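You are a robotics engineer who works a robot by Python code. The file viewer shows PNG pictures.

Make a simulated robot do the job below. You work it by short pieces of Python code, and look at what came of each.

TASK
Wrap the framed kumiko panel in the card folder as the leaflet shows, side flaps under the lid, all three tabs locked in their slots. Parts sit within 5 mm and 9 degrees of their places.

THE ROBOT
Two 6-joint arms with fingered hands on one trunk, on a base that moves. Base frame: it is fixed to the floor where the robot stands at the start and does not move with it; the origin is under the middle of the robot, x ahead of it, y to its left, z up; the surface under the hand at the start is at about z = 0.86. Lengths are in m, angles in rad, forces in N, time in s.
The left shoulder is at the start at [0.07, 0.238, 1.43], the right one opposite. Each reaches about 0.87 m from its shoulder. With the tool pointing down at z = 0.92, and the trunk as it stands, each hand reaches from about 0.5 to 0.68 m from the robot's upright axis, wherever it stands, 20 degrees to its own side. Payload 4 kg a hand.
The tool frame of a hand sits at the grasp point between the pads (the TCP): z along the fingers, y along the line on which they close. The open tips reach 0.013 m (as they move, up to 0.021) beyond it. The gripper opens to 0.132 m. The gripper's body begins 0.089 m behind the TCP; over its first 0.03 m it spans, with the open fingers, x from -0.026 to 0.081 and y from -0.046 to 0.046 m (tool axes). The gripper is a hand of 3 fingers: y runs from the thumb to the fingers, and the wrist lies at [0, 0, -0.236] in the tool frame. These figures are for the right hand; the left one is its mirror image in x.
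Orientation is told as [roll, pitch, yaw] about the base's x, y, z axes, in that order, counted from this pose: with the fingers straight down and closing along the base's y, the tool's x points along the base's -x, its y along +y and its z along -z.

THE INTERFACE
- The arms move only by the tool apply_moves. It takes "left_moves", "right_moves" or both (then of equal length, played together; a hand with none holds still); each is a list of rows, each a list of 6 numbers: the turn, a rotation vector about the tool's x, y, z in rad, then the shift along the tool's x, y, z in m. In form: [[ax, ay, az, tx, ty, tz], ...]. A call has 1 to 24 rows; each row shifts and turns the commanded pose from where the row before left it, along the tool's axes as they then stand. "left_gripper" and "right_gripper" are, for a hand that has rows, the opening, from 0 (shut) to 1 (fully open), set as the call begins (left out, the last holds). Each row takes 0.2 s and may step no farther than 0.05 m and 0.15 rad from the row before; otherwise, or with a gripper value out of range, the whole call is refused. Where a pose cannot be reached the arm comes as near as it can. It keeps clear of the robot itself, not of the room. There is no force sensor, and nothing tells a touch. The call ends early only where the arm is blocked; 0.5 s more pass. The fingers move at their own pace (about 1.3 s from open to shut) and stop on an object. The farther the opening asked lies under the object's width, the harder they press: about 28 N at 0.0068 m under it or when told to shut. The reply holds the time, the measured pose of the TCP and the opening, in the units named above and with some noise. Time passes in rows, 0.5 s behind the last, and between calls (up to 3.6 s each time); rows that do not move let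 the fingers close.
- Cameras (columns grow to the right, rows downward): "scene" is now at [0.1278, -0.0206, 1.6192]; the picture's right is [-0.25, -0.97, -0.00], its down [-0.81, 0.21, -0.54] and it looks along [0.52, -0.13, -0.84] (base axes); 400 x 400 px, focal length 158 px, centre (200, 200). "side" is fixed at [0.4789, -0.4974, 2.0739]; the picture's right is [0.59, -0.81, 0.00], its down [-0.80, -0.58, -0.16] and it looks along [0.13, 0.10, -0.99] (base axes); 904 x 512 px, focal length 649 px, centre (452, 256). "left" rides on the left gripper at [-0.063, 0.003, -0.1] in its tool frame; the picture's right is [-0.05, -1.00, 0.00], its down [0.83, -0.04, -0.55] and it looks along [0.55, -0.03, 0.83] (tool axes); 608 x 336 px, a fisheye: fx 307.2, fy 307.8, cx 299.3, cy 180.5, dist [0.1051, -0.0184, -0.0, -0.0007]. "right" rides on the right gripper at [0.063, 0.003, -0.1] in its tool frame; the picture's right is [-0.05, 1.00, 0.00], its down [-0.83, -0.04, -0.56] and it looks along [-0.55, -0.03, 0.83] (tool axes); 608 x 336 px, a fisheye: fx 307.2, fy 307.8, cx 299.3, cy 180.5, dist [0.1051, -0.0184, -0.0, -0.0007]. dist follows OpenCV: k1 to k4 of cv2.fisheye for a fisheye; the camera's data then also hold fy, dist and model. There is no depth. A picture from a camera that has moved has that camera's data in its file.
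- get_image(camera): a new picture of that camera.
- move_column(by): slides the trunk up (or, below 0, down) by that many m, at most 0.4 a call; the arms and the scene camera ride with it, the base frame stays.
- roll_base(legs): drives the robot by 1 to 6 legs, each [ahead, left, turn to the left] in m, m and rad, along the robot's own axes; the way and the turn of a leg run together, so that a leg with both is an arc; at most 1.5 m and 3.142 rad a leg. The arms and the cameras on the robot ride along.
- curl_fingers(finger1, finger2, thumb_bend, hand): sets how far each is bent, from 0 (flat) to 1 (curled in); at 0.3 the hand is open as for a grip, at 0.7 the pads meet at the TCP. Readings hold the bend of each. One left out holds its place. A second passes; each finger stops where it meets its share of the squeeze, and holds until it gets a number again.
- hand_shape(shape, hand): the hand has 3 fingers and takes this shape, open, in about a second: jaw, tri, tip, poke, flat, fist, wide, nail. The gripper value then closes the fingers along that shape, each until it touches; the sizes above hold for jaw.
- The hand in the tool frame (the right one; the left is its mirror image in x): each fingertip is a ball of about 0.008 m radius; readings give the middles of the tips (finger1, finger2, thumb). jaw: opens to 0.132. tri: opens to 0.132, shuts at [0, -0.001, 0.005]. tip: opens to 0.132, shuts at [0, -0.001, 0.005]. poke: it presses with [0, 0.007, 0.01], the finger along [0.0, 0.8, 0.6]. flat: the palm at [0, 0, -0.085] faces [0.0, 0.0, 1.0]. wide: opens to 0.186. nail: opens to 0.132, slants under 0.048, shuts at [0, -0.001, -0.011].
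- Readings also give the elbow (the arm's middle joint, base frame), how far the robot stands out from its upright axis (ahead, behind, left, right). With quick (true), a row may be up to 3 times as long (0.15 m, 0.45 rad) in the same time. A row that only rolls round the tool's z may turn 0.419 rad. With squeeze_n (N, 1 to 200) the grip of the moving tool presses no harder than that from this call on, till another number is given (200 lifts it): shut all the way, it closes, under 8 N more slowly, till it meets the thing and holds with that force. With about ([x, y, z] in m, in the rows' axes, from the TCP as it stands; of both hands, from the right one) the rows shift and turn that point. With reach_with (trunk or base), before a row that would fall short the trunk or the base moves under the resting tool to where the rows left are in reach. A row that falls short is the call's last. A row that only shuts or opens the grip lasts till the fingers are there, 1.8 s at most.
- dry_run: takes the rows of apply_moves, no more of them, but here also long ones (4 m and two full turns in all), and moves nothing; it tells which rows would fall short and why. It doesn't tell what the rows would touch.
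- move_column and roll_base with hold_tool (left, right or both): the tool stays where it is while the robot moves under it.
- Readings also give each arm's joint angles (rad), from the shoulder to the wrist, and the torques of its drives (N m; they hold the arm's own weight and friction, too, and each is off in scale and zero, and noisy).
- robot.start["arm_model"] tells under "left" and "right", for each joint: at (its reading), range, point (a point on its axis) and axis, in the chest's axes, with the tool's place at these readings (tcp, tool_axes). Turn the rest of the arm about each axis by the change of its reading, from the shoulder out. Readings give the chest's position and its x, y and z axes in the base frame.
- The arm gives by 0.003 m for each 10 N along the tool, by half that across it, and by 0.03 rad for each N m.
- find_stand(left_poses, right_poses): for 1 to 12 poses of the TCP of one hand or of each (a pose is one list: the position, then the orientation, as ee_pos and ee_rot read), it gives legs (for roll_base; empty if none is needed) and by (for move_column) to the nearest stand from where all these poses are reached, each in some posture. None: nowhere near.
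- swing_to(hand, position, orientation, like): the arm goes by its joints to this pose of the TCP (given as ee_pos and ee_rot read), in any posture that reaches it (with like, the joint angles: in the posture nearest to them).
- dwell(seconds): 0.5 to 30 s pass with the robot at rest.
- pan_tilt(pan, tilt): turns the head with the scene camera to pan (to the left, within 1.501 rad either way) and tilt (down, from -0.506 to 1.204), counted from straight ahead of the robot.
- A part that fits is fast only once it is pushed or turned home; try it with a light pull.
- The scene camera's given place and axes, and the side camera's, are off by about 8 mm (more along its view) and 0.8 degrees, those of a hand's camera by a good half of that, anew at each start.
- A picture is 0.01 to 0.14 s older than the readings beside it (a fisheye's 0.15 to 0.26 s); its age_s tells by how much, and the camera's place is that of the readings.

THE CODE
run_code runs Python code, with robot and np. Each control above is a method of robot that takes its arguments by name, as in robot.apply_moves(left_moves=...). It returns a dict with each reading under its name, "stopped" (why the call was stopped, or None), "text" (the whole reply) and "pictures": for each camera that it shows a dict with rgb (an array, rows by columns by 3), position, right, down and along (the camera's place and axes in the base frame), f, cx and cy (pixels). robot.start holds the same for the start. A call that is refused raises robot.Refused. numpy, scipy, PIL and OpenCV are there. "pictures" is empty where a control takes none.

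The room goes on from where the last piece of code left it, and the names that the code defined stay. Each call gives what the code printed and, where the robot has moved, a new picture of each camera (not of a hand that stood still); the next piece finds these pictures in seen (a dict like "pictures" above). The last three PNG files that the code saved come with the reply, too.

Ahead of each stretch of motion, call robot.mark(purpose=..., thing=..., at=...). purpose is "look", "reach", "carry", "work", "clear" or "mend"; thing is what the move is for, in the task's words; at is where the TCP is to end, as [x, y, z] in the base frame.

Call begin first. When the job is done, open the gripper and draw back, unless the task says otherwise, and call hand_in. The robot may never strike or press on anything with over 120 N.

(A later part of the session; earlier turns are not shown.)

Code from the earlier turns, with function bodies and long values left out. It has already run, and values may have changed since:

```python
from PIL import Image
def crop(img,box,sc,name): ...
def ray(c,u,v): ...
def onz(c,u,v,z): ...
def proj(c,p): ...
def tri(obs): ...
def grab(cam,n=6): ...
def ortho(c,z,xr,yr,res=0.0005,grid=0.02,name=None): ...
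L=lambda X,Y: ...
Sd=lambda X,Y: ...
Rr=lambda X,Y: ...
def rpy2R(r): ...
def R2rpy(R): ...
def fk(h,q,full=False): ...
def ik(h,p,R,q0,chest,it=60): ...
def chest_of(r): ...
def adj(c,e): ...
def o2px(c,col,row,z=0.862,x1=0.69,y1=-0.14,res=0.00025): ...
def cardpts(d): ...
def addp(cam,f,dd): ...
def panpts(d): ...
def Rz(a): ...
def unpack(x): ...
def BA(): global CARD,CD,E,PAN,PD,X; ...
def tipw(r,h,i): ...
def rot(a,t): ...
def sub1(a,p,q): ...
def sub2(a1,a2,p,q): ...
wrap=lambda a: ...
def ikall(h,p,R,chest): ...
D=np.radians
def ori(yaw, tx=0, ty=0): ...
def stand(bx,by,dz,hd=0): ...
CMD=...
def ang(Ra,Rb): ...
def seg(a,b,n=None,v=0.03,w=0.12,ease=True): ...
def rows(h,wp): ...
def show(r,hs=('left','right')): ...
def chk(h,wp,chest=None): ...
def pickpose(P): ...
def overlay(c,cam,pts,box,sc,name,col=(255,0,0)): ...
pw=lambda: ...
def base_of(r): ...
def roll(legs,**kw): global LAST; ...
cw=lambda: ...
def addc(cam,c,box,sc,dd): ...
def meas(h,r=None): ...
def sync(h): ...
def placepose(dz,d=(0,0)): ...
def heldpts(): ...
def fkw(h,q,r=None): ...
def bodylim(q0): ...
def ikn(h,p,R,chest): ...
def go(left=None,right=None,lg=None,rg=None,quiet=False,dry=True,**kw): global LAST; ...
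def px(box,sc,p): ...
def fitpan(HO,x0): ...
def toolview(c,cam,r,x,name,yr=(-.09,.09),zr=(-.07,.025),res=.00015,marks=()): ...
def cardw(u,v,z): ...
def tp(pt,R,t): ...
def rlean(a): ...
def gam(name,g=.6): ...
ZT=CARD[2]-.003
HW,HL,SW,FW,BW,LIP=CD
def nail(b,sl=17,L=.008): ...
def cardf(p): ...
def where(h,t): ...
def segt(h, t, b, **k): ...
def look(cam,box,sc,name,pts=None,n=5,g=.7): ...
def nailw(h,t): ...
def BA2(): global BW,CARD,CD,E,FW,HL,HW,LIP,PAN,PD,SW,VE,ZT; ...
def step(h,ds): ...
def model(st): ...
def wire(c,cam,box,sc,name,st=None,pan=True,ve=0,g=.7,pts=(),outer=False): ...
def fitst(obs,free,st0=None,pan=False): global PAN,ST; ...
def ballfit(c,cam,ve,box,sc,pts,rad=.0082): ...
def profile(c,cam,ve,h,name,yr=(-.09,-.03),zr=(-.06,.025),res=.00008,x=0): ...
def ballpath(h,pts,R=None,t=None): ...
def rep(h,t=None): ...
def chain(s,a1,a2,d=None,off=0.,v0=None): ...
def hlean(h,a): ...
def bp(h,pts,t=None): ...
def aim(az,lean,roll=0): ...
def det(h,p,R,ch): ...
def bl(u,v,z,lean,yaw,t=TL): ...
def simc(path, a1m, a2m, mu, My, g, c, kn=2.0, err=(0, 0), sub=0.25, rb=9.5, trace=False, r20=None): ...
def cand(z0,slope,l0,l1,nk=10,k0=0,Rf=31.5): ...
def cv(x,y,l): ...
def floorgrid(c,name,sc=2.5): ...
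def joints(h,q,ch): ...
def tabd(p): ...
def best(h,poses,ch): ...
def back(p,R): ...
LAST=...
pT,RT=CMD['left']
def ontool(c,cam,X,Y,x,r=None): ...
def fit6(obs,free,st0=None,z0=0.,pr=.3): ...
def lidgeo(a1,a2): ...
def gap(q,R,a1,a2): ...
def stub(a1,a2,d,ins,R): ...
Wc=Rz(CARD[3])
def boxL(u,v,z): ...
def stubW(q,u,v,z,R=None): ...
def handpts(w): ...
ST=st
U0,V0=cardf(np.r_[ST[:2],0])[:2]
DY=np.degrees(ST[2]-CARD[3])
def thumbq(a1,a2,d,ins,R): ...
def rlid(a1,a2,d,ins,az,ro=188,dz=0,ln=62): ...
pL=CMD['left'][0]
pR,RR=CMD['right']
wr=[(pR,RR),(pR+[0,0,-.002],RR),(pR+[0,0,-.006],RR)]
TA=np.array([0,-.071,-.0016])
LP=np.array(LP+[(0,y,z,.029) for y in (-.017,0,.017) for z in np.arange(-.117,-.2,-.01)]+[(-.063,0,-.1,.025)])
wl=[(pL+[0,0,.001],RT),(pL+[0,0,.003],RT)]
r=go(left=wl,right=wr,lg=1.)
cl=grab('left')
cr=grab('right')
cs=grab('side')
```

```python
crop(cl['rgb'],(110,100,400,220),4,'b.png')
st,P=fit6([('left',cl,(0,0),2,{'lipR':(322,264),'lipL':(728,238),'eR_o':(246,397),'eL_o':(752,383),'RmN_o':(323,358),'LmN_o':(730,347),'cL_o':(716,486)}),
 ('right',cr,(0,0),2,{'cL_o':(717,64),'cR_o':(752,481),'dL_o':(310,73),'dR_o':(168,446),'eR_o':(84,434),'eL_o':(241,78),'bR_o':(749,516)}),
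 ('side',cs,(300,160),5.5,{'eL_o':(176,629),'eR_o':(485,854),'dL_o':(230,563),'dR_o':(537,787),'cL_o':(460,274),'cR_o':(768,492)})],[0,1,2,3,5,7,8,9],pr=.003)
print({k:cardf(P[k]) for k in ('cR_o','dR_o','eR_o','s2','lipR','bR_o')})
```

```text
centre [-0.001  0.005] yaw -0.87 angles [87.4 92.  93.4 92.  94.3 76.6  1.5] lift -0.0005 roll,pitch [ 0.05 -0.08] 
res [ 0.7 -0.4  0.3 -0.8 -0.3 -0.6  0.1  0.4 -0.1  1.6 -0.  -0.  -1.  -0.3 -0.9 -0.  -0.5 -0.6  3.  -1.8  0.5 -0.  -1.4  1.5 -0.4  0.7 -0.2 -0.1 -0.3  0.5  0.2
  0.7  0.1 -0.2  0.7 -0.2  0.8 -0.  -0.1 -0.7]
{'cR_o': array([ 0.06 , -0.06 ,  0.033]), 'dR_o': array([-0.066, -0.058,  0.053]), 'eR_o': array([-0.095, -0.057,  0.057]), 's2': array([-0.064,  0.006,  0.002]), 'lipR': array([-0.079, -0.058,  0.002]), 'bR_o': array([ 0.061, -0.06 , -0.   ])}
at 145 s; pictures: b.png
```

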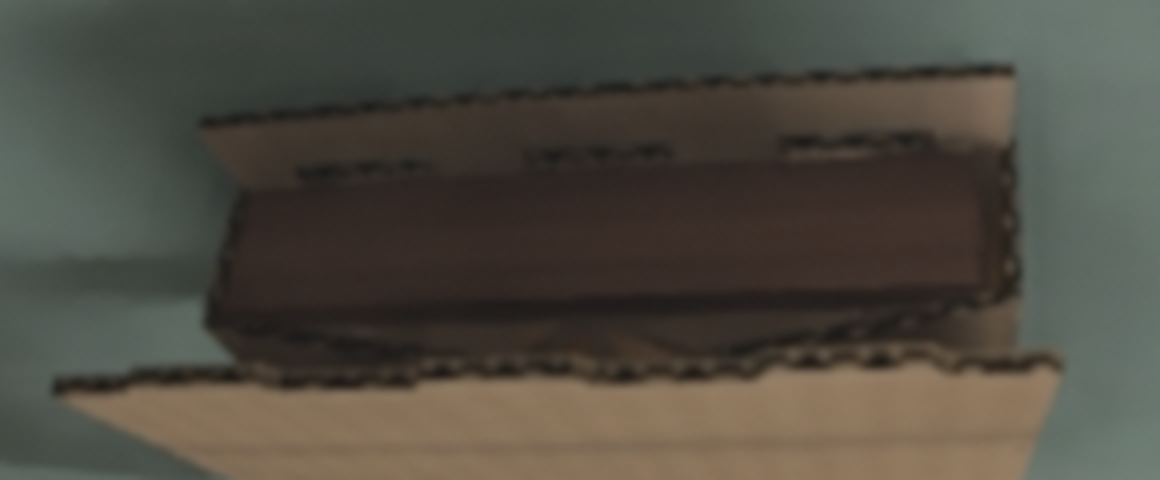

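```python
ST=st;U0,V0=cardf(np.r_[ST[:2],0])[:2];DY=np.degrees(ST[2]-CARD[3])
TF=np.array([.012,.0585,.005]);RF=aim(DY-3,25,180)
def lf(u,z,v=-.018,R=None): return tp(cardw(u,v,ZT+z),RF if R is None else R,TF)
p0=cardf(CMD['left'][0]+CMD['left'][1]@TF);print(p0)
wl=seg(CMD['left'],lf(-.108,.064),n=4,ease=False)+[lf(-.097,.060),lf(-.0925,.050)]+[lf(u,z) for u,z in [(-.092,.041),(-.0922,.033),(-.092,.026),(-.091,.0205),(-.089,.0192),(-.0865,.0202),(-.084,.0214),(-.0815,.0218),(-.079,.0214),(-.078,.021)]]
pR,RR=CMD['right'];wr=[(pR+Wc@np.array(d)*1e-3,RR) for d in [(-1,0,-2.5),(-3,0,-5.5),(-5,0,-7.5),(-6,0,-8.5)]]
chk('left',wl);chk('right',wr)
robot.mark(purpose='work',thing='front flap of the card folder',at=list(wl[-1][0]))
r=go(left=wl,right=wr,lg=.10/.186);print([cardf(tipw(LAST,'left',i)) for i in range(3)],[cardf(tipw(LAST,'right',i)) for i in range(3)])
cl=grab('left');cr=grab('right');cs=grab('side')
ST[8:10]=D(84),D(84)
wire(cs,'side',(300,160,475,325),5.5,'a.png');crop(gam(cl['rgb']) if False else cl['rgb'],(0,0,608,336),2,'b.png');wire(cr,'right',(0,0,608,336),2,'c.png')
```

```text
[-0.108 -0.027  0.05 ]
left 16 margins [0.11, 0.09, 0.07, 0.04, 0.07, 0.1, 0.13, 0.15, 0.17, 0.19, 0.19, 0.19, 0.19, 0.2, 0.2, 0.2]
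right 4 margins [0.13, 0.12, 0.12, 0.12]
t 149.2 stopped None chest [-0.001, -0.6412, 1.2088]
left [ 0.487 -0.258  0.88 ] err mm [-2.1  0.6 -0.8] rot err [ 0.     0.004 -0.011] w 0.0999 bend [0.39, 0.4, 0.39] 
   tips [[-0.0118, 0.0594, 0.0054], [0.012, 0.0567, 0.0048], [0.0004, -0.0602, 0.0038]] 
   q [0.41, 0.023, 0.0, 1.815, 0.185, -1.813, -1.876] tq [14.32, 0.06, 0.9, 5.9, 0.3, 1.28, 0.14]
right [ 0.605 -0.335  0.901] err mm [ 1.9  0.6 -0.1] rot err [-0.011 -0.002 -0.009] w 0.0878 bend [0.45, 0.41, 0.44] 
   tips [[0.0117, 0.0497, 0.0067], [-0.0119, 0.0553, 0.0049], [0.0001, -0.0513, 0.0039]] 
   q [0.845, -0.232, 0.0, 0.784, 0.871, -1.293, 0.375] tq [15.64, -6.3, 0.15, 6.17, 1.04, -0.69, 0.03]
[array([-0.102, -0.017,  0.01 ]), array([-0.081, -0.016,  0.02 ]), array([-0.082,  0.102,  0.016])] [array([ 0.077, -0.024,  0.042]), array([ 0.081, -0.036,  0.022]), array([-0.024, -0.036,  0.046])]
at 149 s; pictures: scene, right, left, side, a.png, b.png, c.png
```

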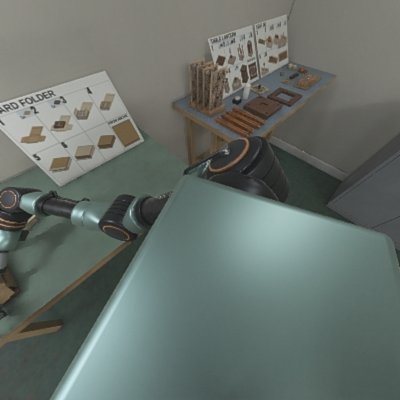

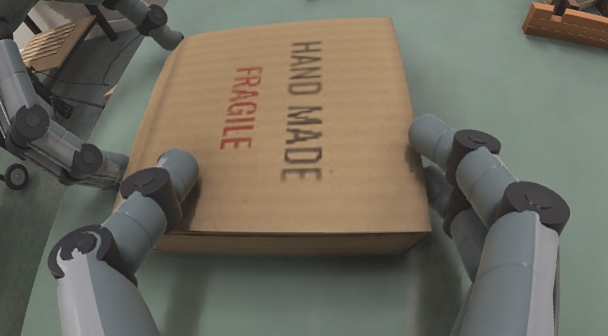

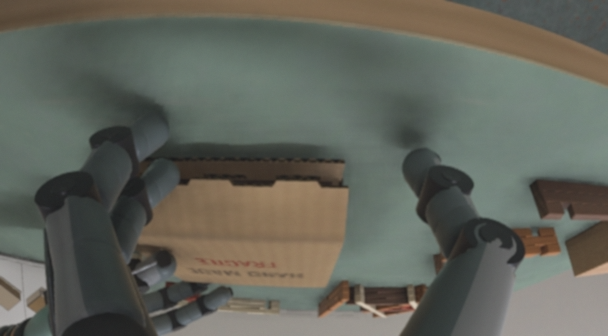

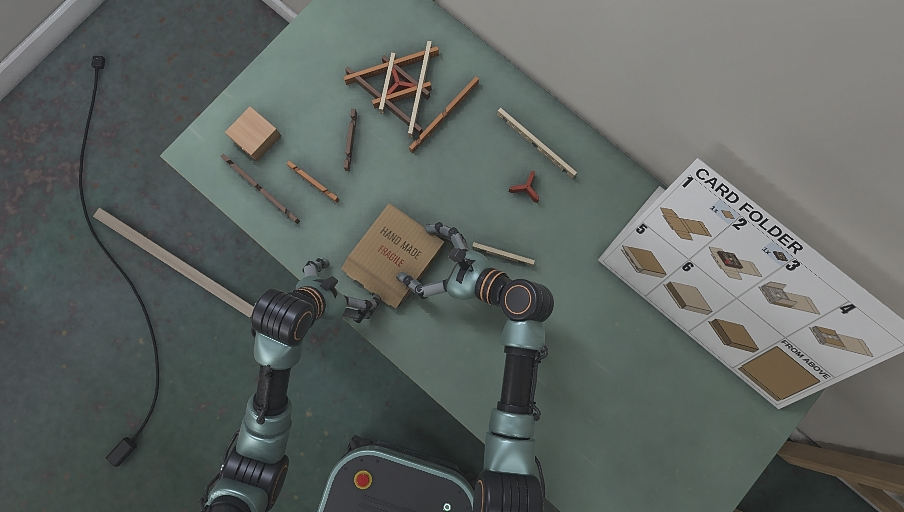

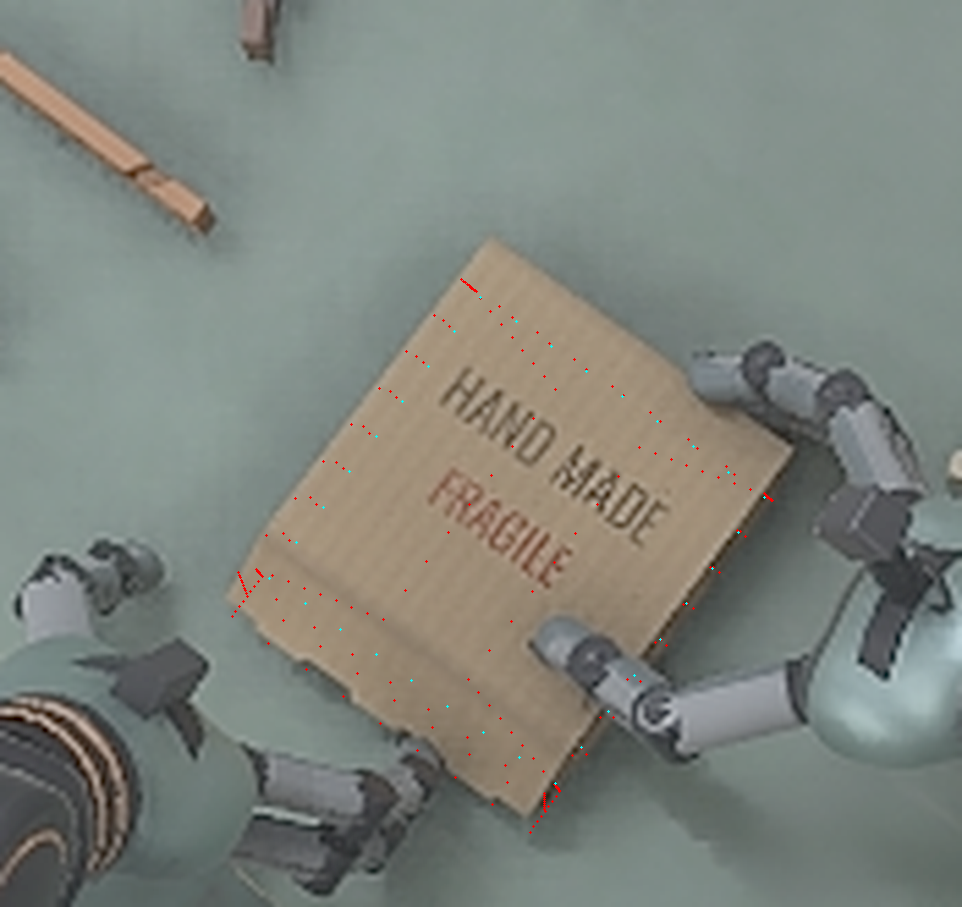

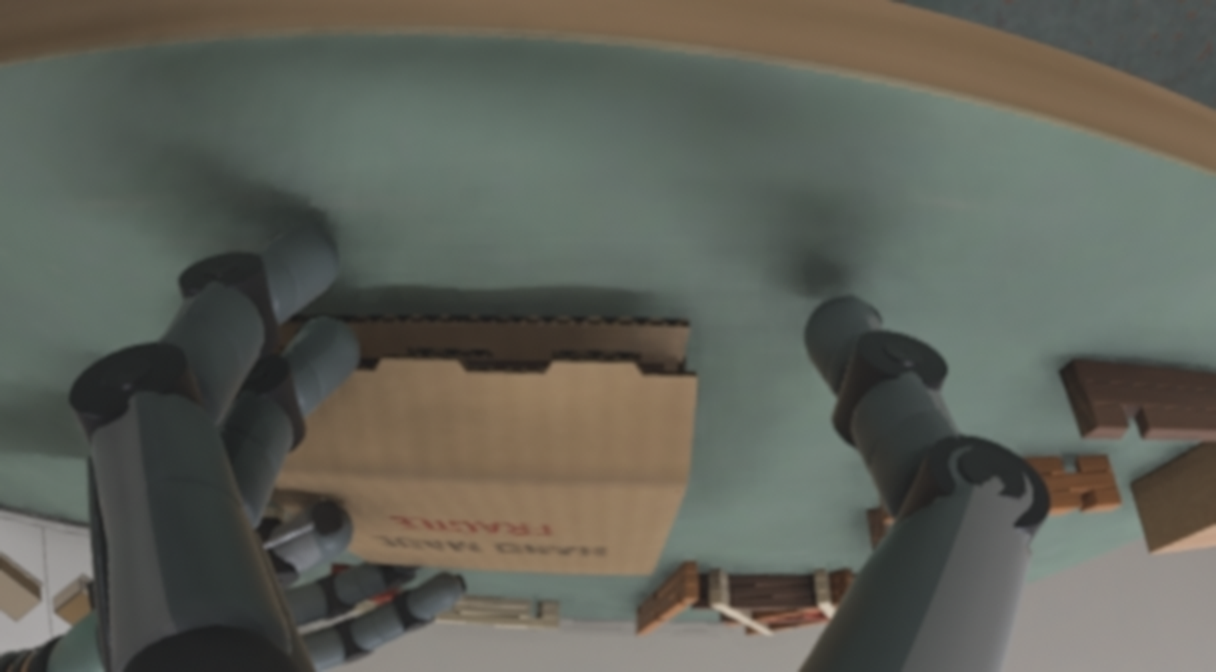

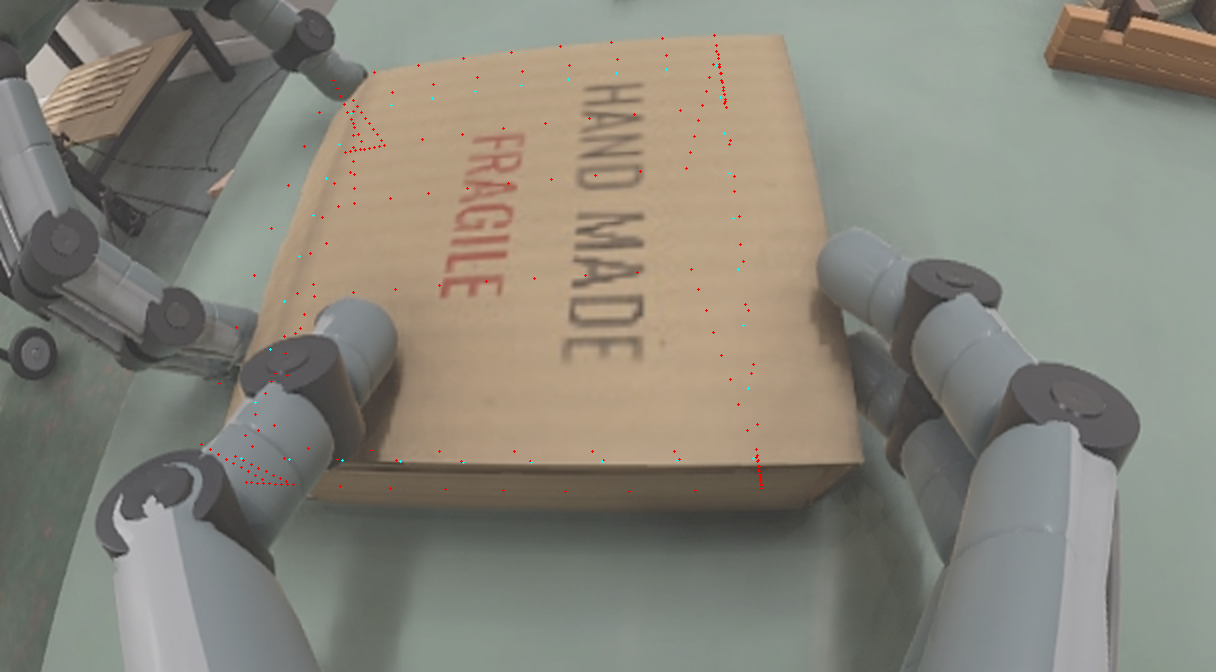

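```python
ST[7:10]=D(70),D(110),D(40)
st,P=fit6([('left',cl,(0,0),2,{'lipL':(689,325),'eL_o':(697,376),'dL_o':(688,488),'cL_o':(650,574)}),
 ('right',cr,(0,0),2,{'cL_o':(783,37),'cR_o':(862,462),'dL_o':(372,72),'bR_o':(808,509)}),
 ('side',cs,(300,160),5.5,{'eL_o':(226,596),'eR_o':(527,818),'dL_o':(263,535),'dR_o':(567,762),'cL_o':(491,236),'cR_o':(795,451)})],[0,1,2,7,8,9],pr=.003)
print({k:cardf(P[k]) for k in ('cR_o','dR_o','eR_o','s2','lipR','bR_o')})
crop(cl['rgb'],(130,130,380,290),4.5,'b.png');crop(cr['rgb'],(80,130,480,280),3,'c.png')
```

```text
centre [0.009 0.004] yaw -1.22 angles [87.4 92.  93.4 92.  82.4 95.2 38.7] lift 0.0006 roll,pitch [-0.16  0.01] 
res [ 0.2 -0.   0.1 -0.1 -0.2 -0.1 -0.1  0.4  0.   0.2 -0.1  0.5 -0.1 -0.3  0.  -1.   0.4  0.6  0.4  0.4  0.  -0.2  0.2 -1.   0.6  0.2  0.2  0.2]
{'cR_o': array([ 0.075, -0.061,  0.034]), 'dR_o': array([-0.052, -0.058,  0.04 ]), 'eR_o': array([-0.076, -0.057,  0.022]), 's2': array([-0.055,  0.006,  0.004]), 'lipR': array([-0.07 , -0.058,  0.004]), 'bR_o': array([ 0.07 , -0.061,  0.001])}
at 149 s; pictures: b.png, c.png
```

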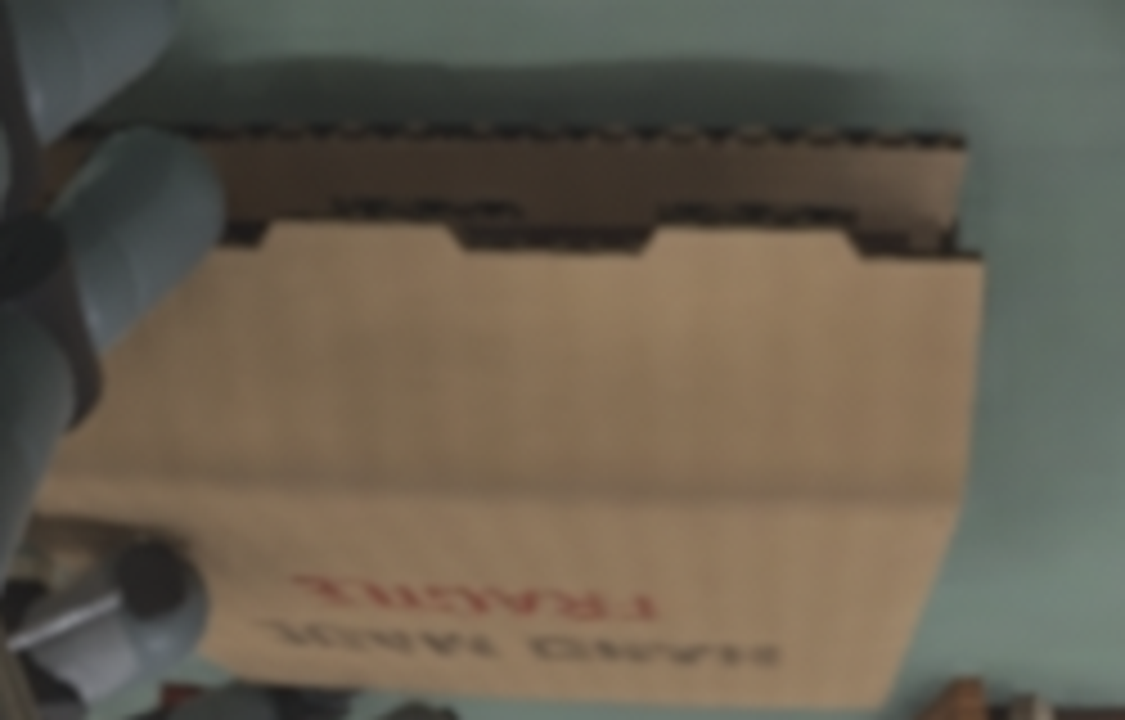

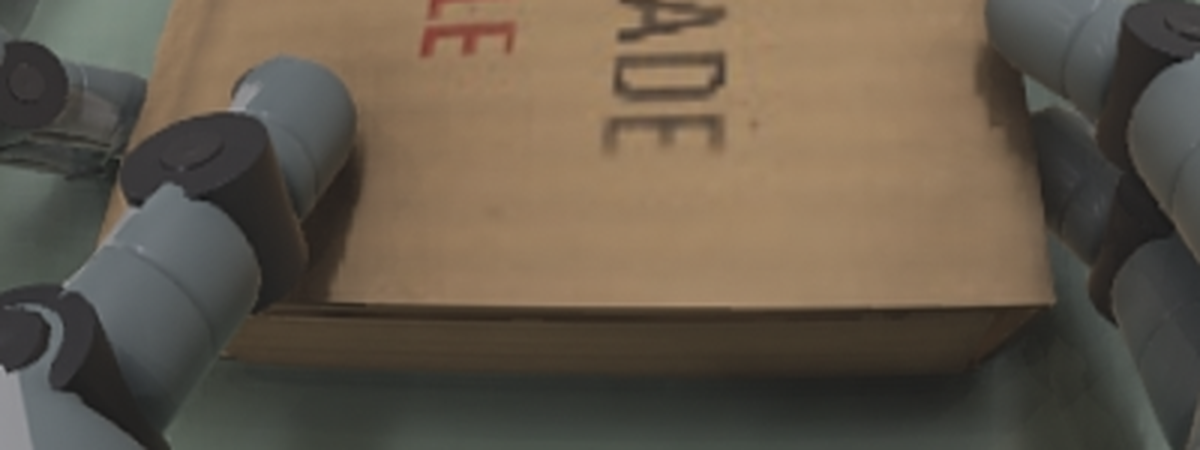

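```python
pR,RR=CMD['right'];TR=np.array([0,-.052,.004]);th=pR+RR@TR
wr=segt('right',TR,tp(th+Wc@[-.002,0,0],aim(97,62,184),TR),n=5)
wl=[lf(u,z) for u,z in [(-.085,.021),(-.095,.024),(-.103,.033),(-.103,.045),(-.094,.054),(-.083,.055),(-.079,.053)]]
chk('left',wl);chk('right',wr)
robot.mark(purpose='mend',thing='front flap of the card folder',at=list(wl[-1][0]))
r=go(left=wl,right=wr);print([cardf(tipw(LAST,'left',i)) for i in range(3)],[cardf(tipw(LAST,'right',i)) for i in range(3)])
cl=grab('left');cr=grab('right');cs=grab('side')
ST[:2]=cardw(.003,.004,0)[:2];ST[7:10]=D(92),D(85.5),D(15)
wire(cs,'side',(300,160,475,325),5.5,'a.png',outer=True);wire(cl,'left',(0,0,608,336),2,'b.png',outer=True);wire(cr,'right',(0,0,608,336),2,'c.png',outer=True)
```

```text
left 7 margins [0.19, 0.17, 0.14, 0.1, 0.09, 0.1, 0.11]
right 5 margins [0.12, 0.12, 0.11, 0.11, 0.11]
t 151.1 stopped None chest [-0.0011, -0.641, 1.2088]
left [ 0.488 -0.259  0.913] err mm [ 0.1 -0.4  0.7] rot err [ 0.002  0.    -0.001] w 0.0996 bend [0.4, 0.4, 0.4] 
   tips [[-0.0119, 0.0585, 0.0046], [0.0118, 0.0578, 0.0047], [0.0001, -0.0587, 0.0037]] 
   q [0.468, 0.019, 0.0, 1.847, 0.182, -1.897, -1.855] tq [13.65, 1.53, 0.89, 5.78, 0.37, 0.4, -0.02]
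right [ 0.601 -0.333  0.905] err mm [ 0.1  1.2 -0.1] rot err [-0.009 -0.002 -0.005] w 0.0855 bend [0.44, 0.44, 0.44] 
   tips [[0.0117, 0.0497, 0.0067], [-0.0118, 0.0497, 0.0052], [0.0008, -0.0518, 0.0039]] 
   q [0.834, -0.241, 0.0, 0.808, 0.864, -1.304, 0.318] tq [17.18, -3.83, -0.01, 5.94, 0.62, 0.25, -0.06]
[array([-0.101, -0.017,  0.044]), array([-0.079, -0.018,  0.054]), array([-0.082,  0.099,  0.05 ])] [array([ 0.073, -0.019,  0.049]), array([ 0.073, -0.032,  0.029]), array([-0.028, -0.036,  0.047])]
at 151 s; pictures: scene, right, left, side, a.png, b.png, c.png
```

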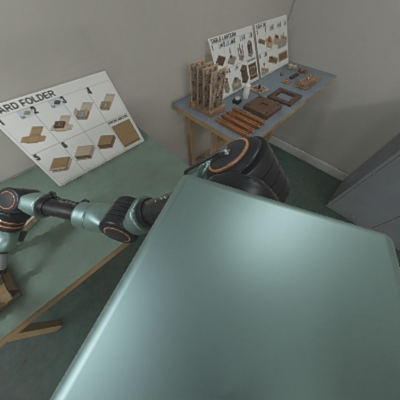

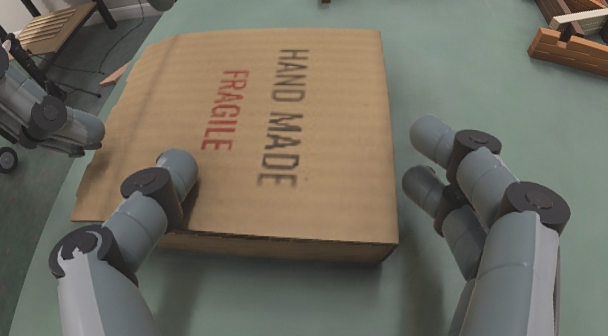

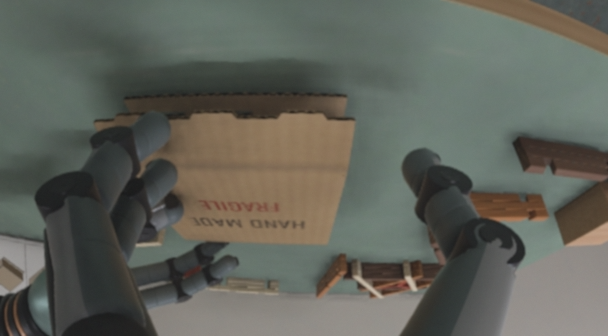

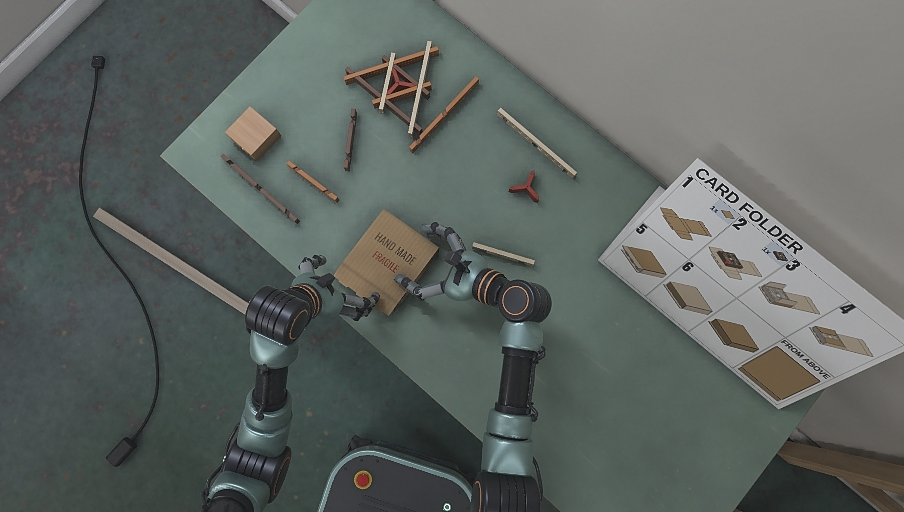

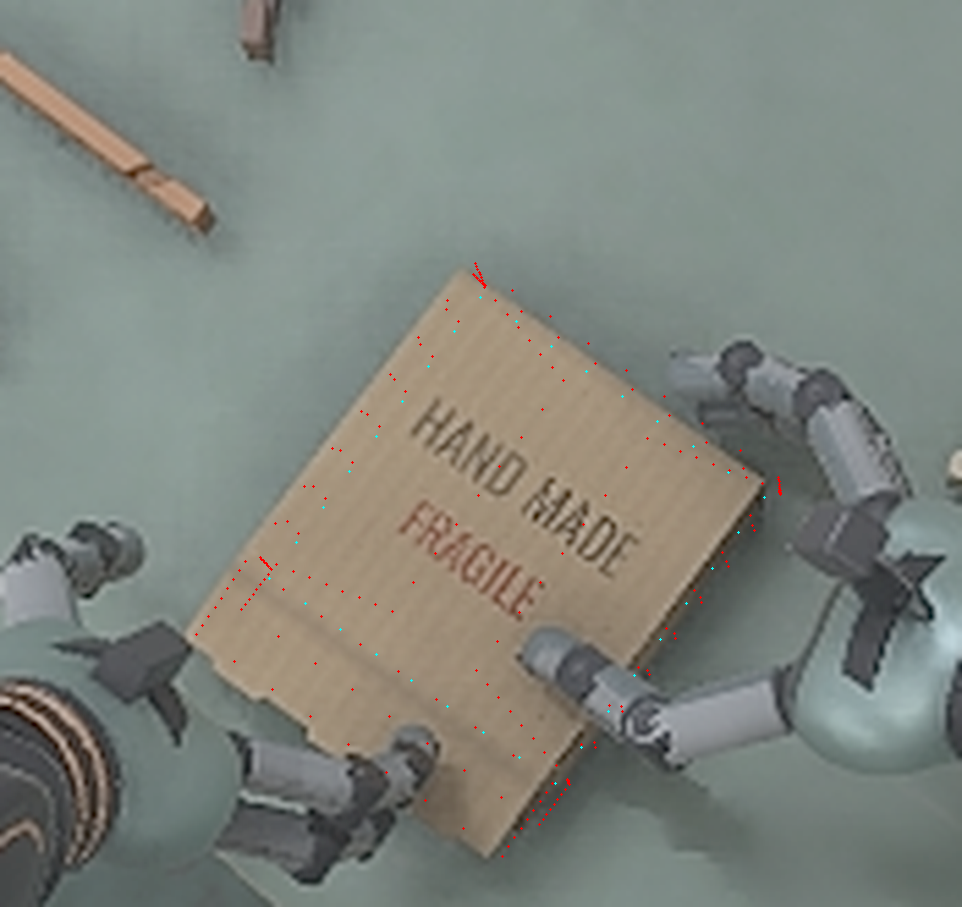

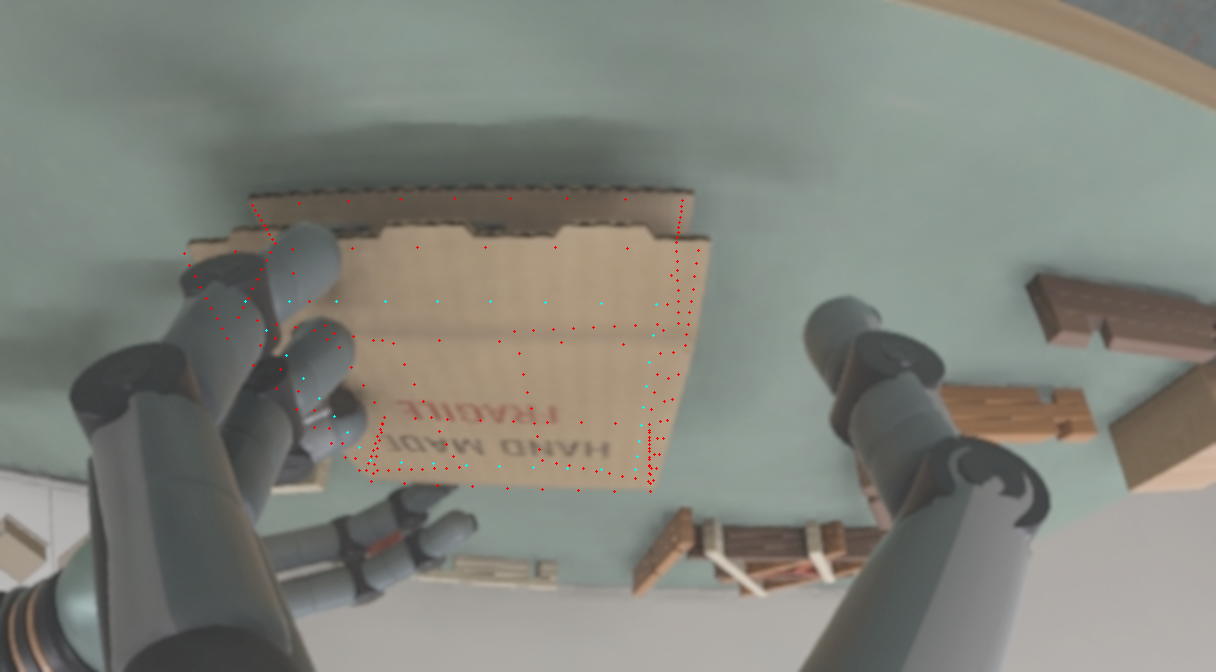

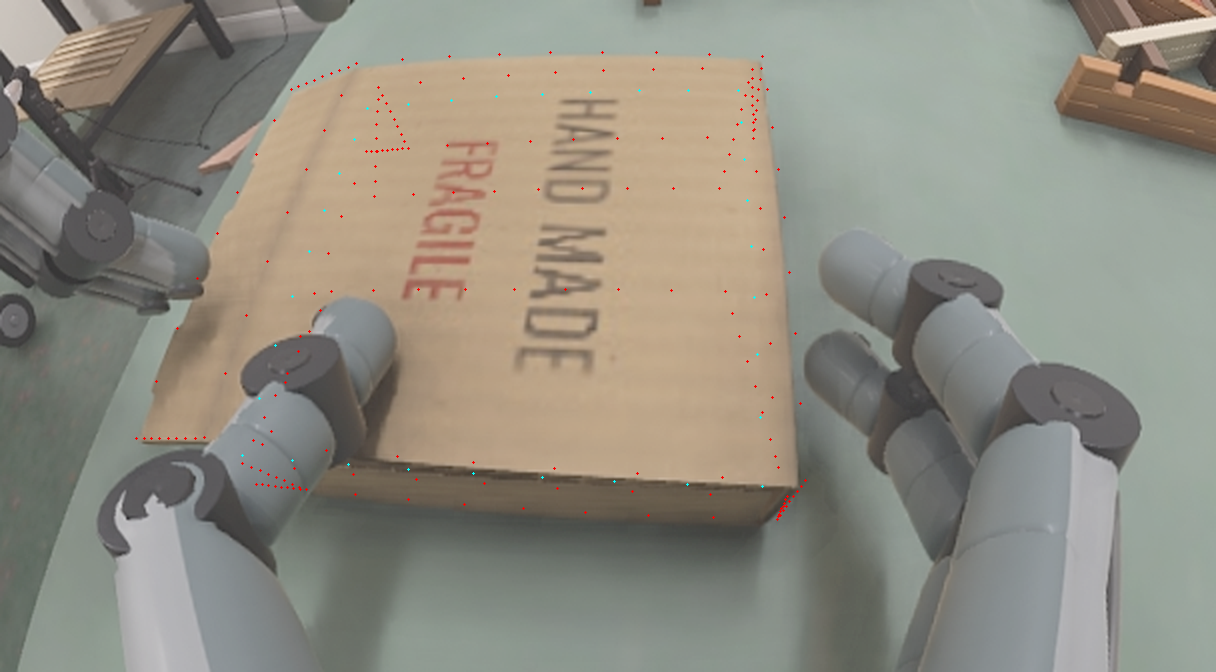

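```python
st,P=fit6([('left',cl,(0,0),2,{'lipL':(694,194),'lipR':(250,198),'eL_o':(710,240),'eR_o':(188,244),'dL_o':(693,335),'cL_o':(655,490)}),
 ('right',cr,(0,0),2,{'cL_o':(760,60),'cR_o':(797,486),'dL_o':(348,70),'eR_o':(141,440),'bR_o':(758,528)}),
 ('side',cs,(300,160),5.5,{'eL_o':(186,637),'eR_o':(487,859),'dL_o':(231,572),'dR_o':(533,794),'cL_o':(460,267),'cR_o':(764,482)})],[0,1,2,7,8,9],pr=.003)
print({k:cardf(P[k]) for k in ('cR_o','dR_o','eR_o','s2','lipR','bR_o')})
ca=adj(cl,E['left']);print('left finger by camera',proj(ca,tipw(LAST,'left',1))*2)
```

```text
centre [-0.004  0.006] yaw -1.05 angles [87.4 92.  93.4 92.  86.8 91.  15.7] lift -0.0001 roll,pitch [ 0.07 -0.06] 
res [-0.4 -0.3 -0.4  0.3 -0.4 -0.5  0.3 -0.7  0.9  1.2 -0.  -0.1 -0.7  0.  -0.7  0.4  3.2 -0.4 -1.9  1.7  0.2 -2.  -0.4  0.4  0.3  0.5  0.4 -1.   1.  -0.9  0.6
  0.3  0.3  0.3]
{'cR_o': array([ 0.061, -0.058,  0.033]), 'dR_o': array([-0.067, -0.056,  0.039]), 'eR_o': array([-0.095, -0.056,  0.032]), 's2': array([-0.067,  0.008,  0.003]), 'lipR': array([-0.082, -0.056,  0.003]), 'bR_o': array([ 0.058, -0.058,  0.   ])}
left finger by camera [318.096 347.825]
at 151 s; pictures: none, as the robot has not moved
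```

```python
ST=st;U0,V0=cardf(np.r_[ST[:2],0])[:2]
wr=step('right',[(-1.5,0,0),(-1.5,0,0)])
wl=[lf(u,z) for u,z in [(-.080,.046),(-.0815,.039),(-.083,.033),(-.0838,.028),(-.0835,.024),(-.082,.0212),(-.0805,.0202)]]
robot.mark(purpose='work',thing='front flap of the card folder',at=list(wl[-1][0]))
r=go(left=wl,right=wr);print([cardf(tipw(LAST,'left',i)) for i in range(3)],[cardf(tipw(LAST,'right',i)) for i in range(3)])
cl=grab('left');cr=grab('right');cs=grab('side')
ST[7:10]=D(87),D(92),D(62)
wire(cs,'side',(300,160,475,325),5.5,'a.png',outer=True);wire(cl,'left',(100,110,400,310),4,'b.png',outer=True,pan=False,g=.6);wire(cr,'right',(0,0,608,336),2,'c.png',outer=True)
```

```text
t 153.0 stopped None chest [-0.0017, -0.6414, 1.2088]
left [ 0.486 -0.259  0.88 ] err mm [-0.3  0.1 -0. ] rot err [-0.003 -0.002 -0.005] w 0.1008 bend [0.4, 0.39, 0.39] 
   tips [[-0.0119, 0.0585, 0.0046], [0.0114, 0.0589, 0.0052], [0.0001, -0.0587, 0.0037]] 
   q [0.407, 0.024, 0.0, 1.82, 0.19, -1.812, -1.869] tq [13.12, 1.8, 0.91, 4.7, 0.06, 0.69, -0.03]
right [ 0.598 -0.334  0.906] err mm [-0.1  0.6  1.4] rot err [-0.011 -0.003 -0.004] w 0.0861 bend [0.44, 0.44, 0.44] 
   tips [[0.0117, 0.0497, 0.0067], [-0.0119, 0.0522, 0.005], [0.0008, -0.0518, 0.0039]] 
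   q [0.82, -0.244, 0.0, 0.834, 0.855, -1.311, 0.326] tq [16.18, -4.85, 0.16, 6.27, 0.72, 0.06, -0.02]
[array([-0.103, -0.016,  0.011]), array([-0.082, -0.018,  0.02 ]), array([-0.084,  0.1  ,  0.016])] [array([ 0.069, -0.02 ,  0.05 ]), array([ 0.072, -0.033,  0.03 ]), array([-0.031, -0.036,  0.048])]
at 153 s; pictures: scene, right, left, side, a.png, b.png, c.png
```

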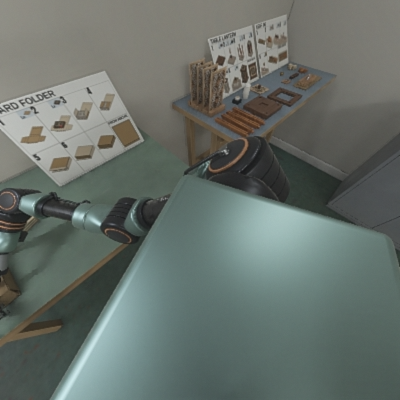

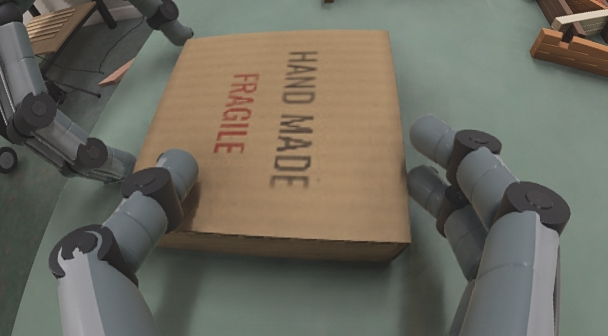

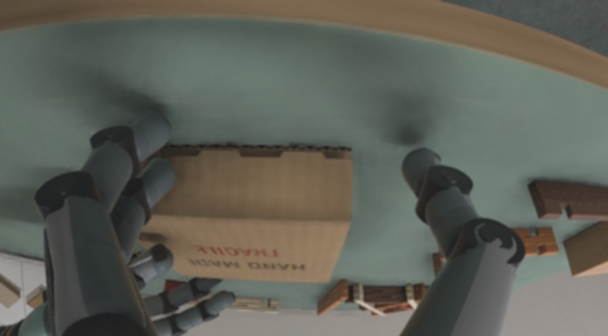

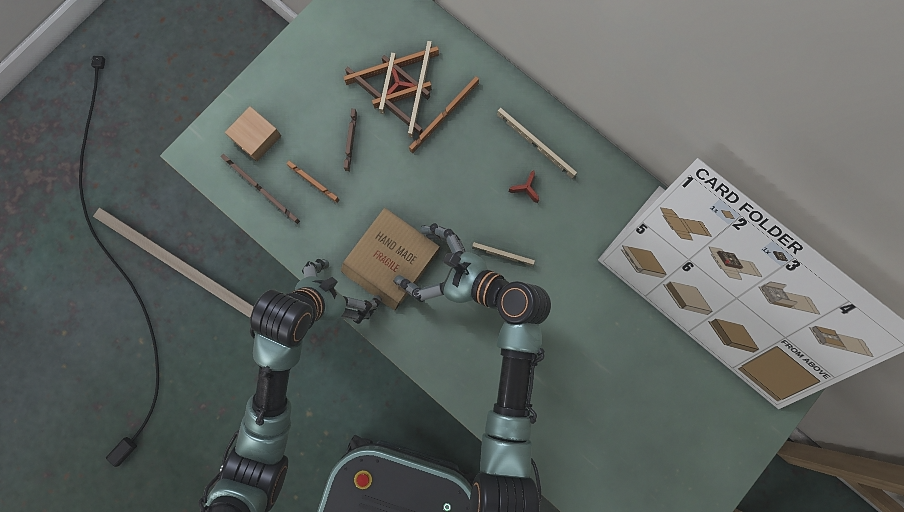

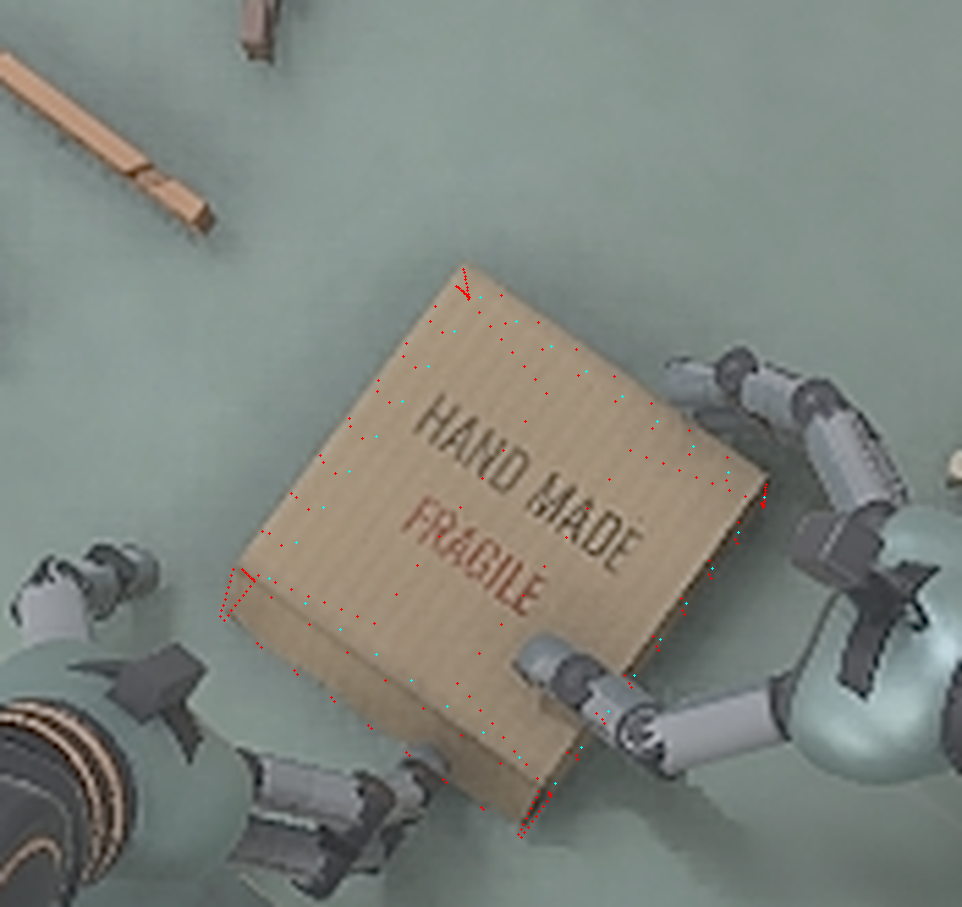

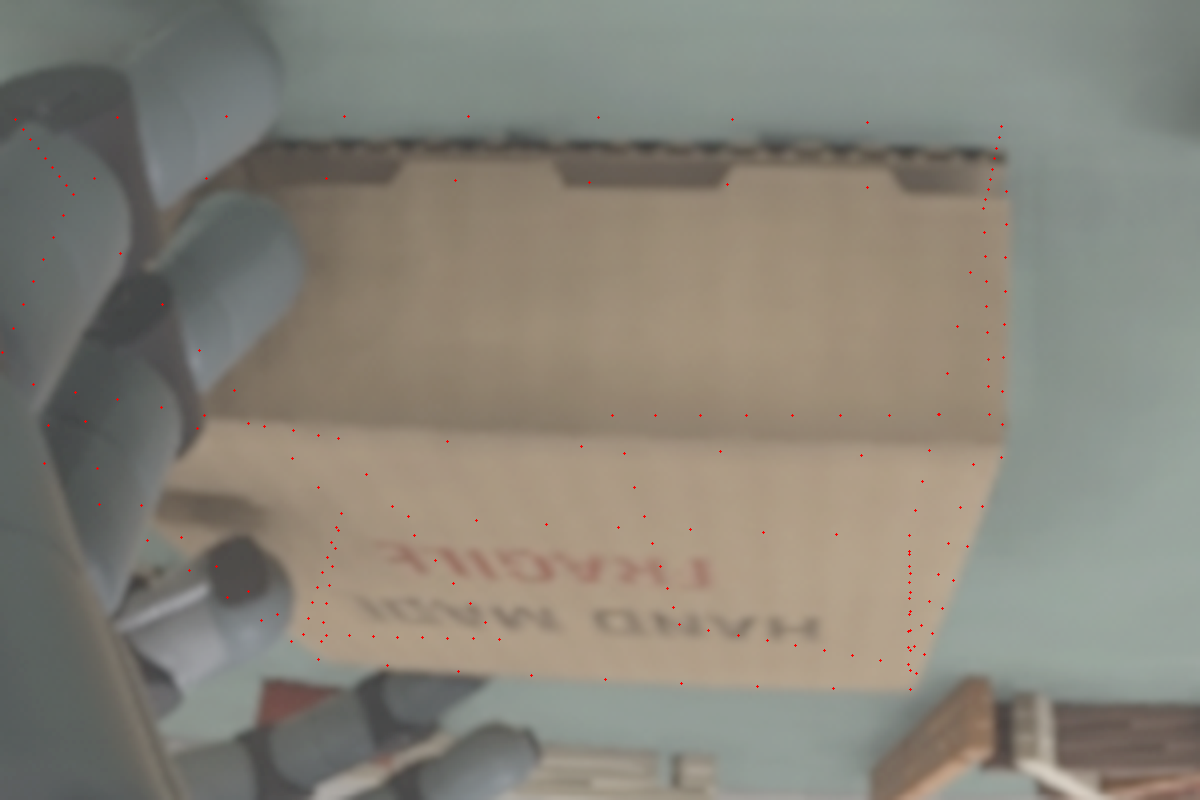

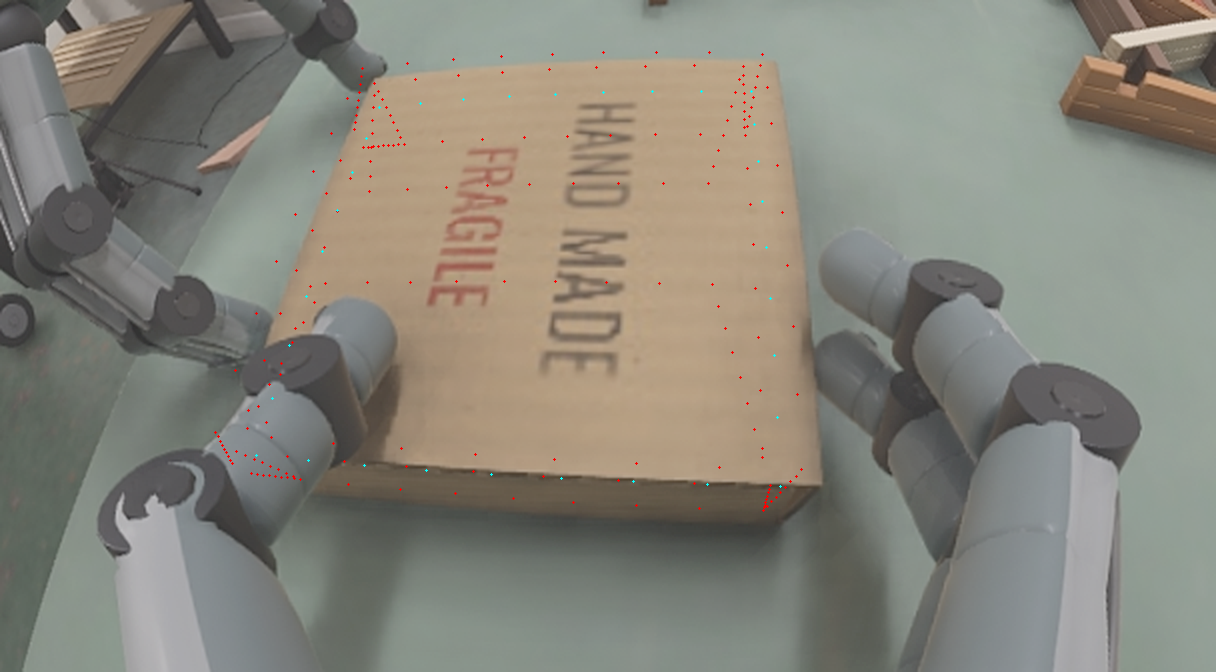

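```python
st,P=fit6([('left',cl,(100,110),4,{'lipL':(1005,162),'eL_o':(1011,199),'dL_o':(1005,443),'cL_o':(915,690)}),
 ('right',cr,(0,0),2,{'cL_o':(777,63),'cR_o':(821,485),'dL_o':(381,78),'bR_o':(779,524)}),
 ('side',cs,(300,160),5.5,{'eL_o':(228,612),'eR_o':(524,830),'dL_o':(240,565),'dR_o':(545,786),'cL_o':(466,262),'cR_o':(769,478)})],[0,1,2,7,8,9],pr=.003,z0=0)
print({k:cardf(P[k]) for k in ('cR_o','dR_o','eR','eR_o','eL','s2','lipR','lipL','bR_o')})
e=(P['eL']-P['dL']);e/=np.linalg.norm(e);print('tab inner tip',cardf(P['eL']+.003*e))
crop(cl['rgb'],(150,130,370,180),5.5,'b.png')
```

```text
centre [-0.001  0.006] yaw -1.31 angles [87.4 92.  93.4 92.  87.1 92.9 60.3] lift -0.0015 roll,pitch [-0.06 -0.08] 
res [ 0.5  0.1 -0.3 -1.4 -0.1  1.1 -0.4 -0.   0.9  0.5 -0.1 -0.1 -1.   0.3  0.1 -0.8 -0.2 -0.3 -0.1 -0.3  0.2 -0.4 -0.2 -0.1  0.9  0.1  0.5  0.1]
{'cR_o': array([ 0.064, -0.059,  0.032]), 'dR_o': array([-0.064, -0.056,  0.032]), 'eR': array([-0.077, -0.056,  0.005]), 'eR_o': array([-0.079, -0.056,  0.006]), 'eL': array([-0.074,  0.071,  0.005]), 's2': array([-0.064,  0.008,  0.001]), 'lipR': array([-0.079, -0.056,  0.001]), 'lipL': array([-0.076,  0.071,  0.001]), 'bR_o': array([ 0.061, -0.059, -0.001])}
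tab inner tip [-0.076  0.071  0.002]
at 153 s; pictures: b.png
```

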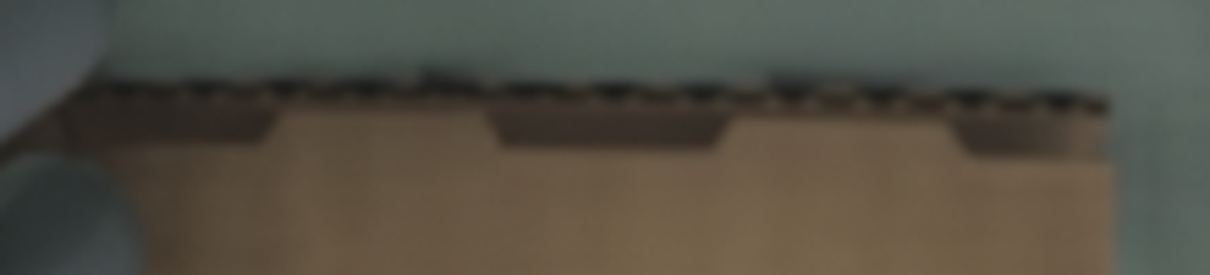

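```python
ST=st
wl=[lf(u,z) for u,z in [(-.0787,.0211),(-.0768,.0217),(-.075,.0217),(-.0735,.0212),(-.0728,.021)]]
robot.mark(purpose='work',thing='three tabs of the front flap',at=list(wl[-1][0]))
r=go(left=wl);show(r,['right']);print([cardf(tipw(LAST,'left',i)) for i in range(3)],[cardf(tipw(LAST,'right',i)) for i in range(3)])
cl=grab('left',10);cr=grab('right');cs=grab('side')
def big(c,box,sc,name,g=.6):
    im=np.array(crop(c['rgb'],box,sc,name));Image.fromarray((255*(im/255.)**g).astype(np.uint8)).save(name)
big(cs,(300,160,475,325),5.5,'a.png',.7);big(cl,(100,110,400,310),4,'b.png');big(cr,(0,0,608,336),2,'c.png',.7)
```

```text
t 154.5 stopped None chest [-0.0017, -0.641, 1.2088]
left [ 0.493 -0.259  0.88 ] err mm [-1.2  0.2 -0. ] rot err [-0.004  0.003 -0.013] w 0.0991 bend [0.4, 0.4, 0.4] 
   tips [[-0.0119, 0.0585, 0.0046], [0.0118, 0.0572, 0.0047], [-0.0003, -0.0598, 0.0042]] 
   q [0.428, 0.017, 0.0, 1.791, 0.183, -1.806, -1.878] tq [14.15, 0.34, 0.86, 4.36, 0.51, 1.29, 0.18]
t 154.5 stopped None chest [-0.0017, -0.641, 1.2088]
right [ 0.6   -0.333  0.905] err mm [1.5 1.4 0.2] rot err [-0.011 -0.006 -0.009] w 0.0878 bend [0.44, 0.42, 0.44] 
   tips [[0.0117, 0.0497, 0.0067], [-0.0109, 0.0543, 0.005], [0.0008, -0.0518, 0.0039]] 
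   q [0.82, -0.243, 0.0, 0.833, 0.855, -1.307, 0.325] tq [15.58, -6.49, 0.0, 5.37, 1.09, -0.9, 0.0]
[array([-0.097, -0.016,  0.012]), array([-0.075, -0.017,  0.021]), array([-0.077,  0.101,  0.016])] [array([ 0.071, -0.019,  0.049]), array([ 0.076, -0.031,  0.03 ]), array([-0.03 , -0.035,  0.047])]
at 154 s; pictures: scene, left, side, a.png, b.png, c.png
```

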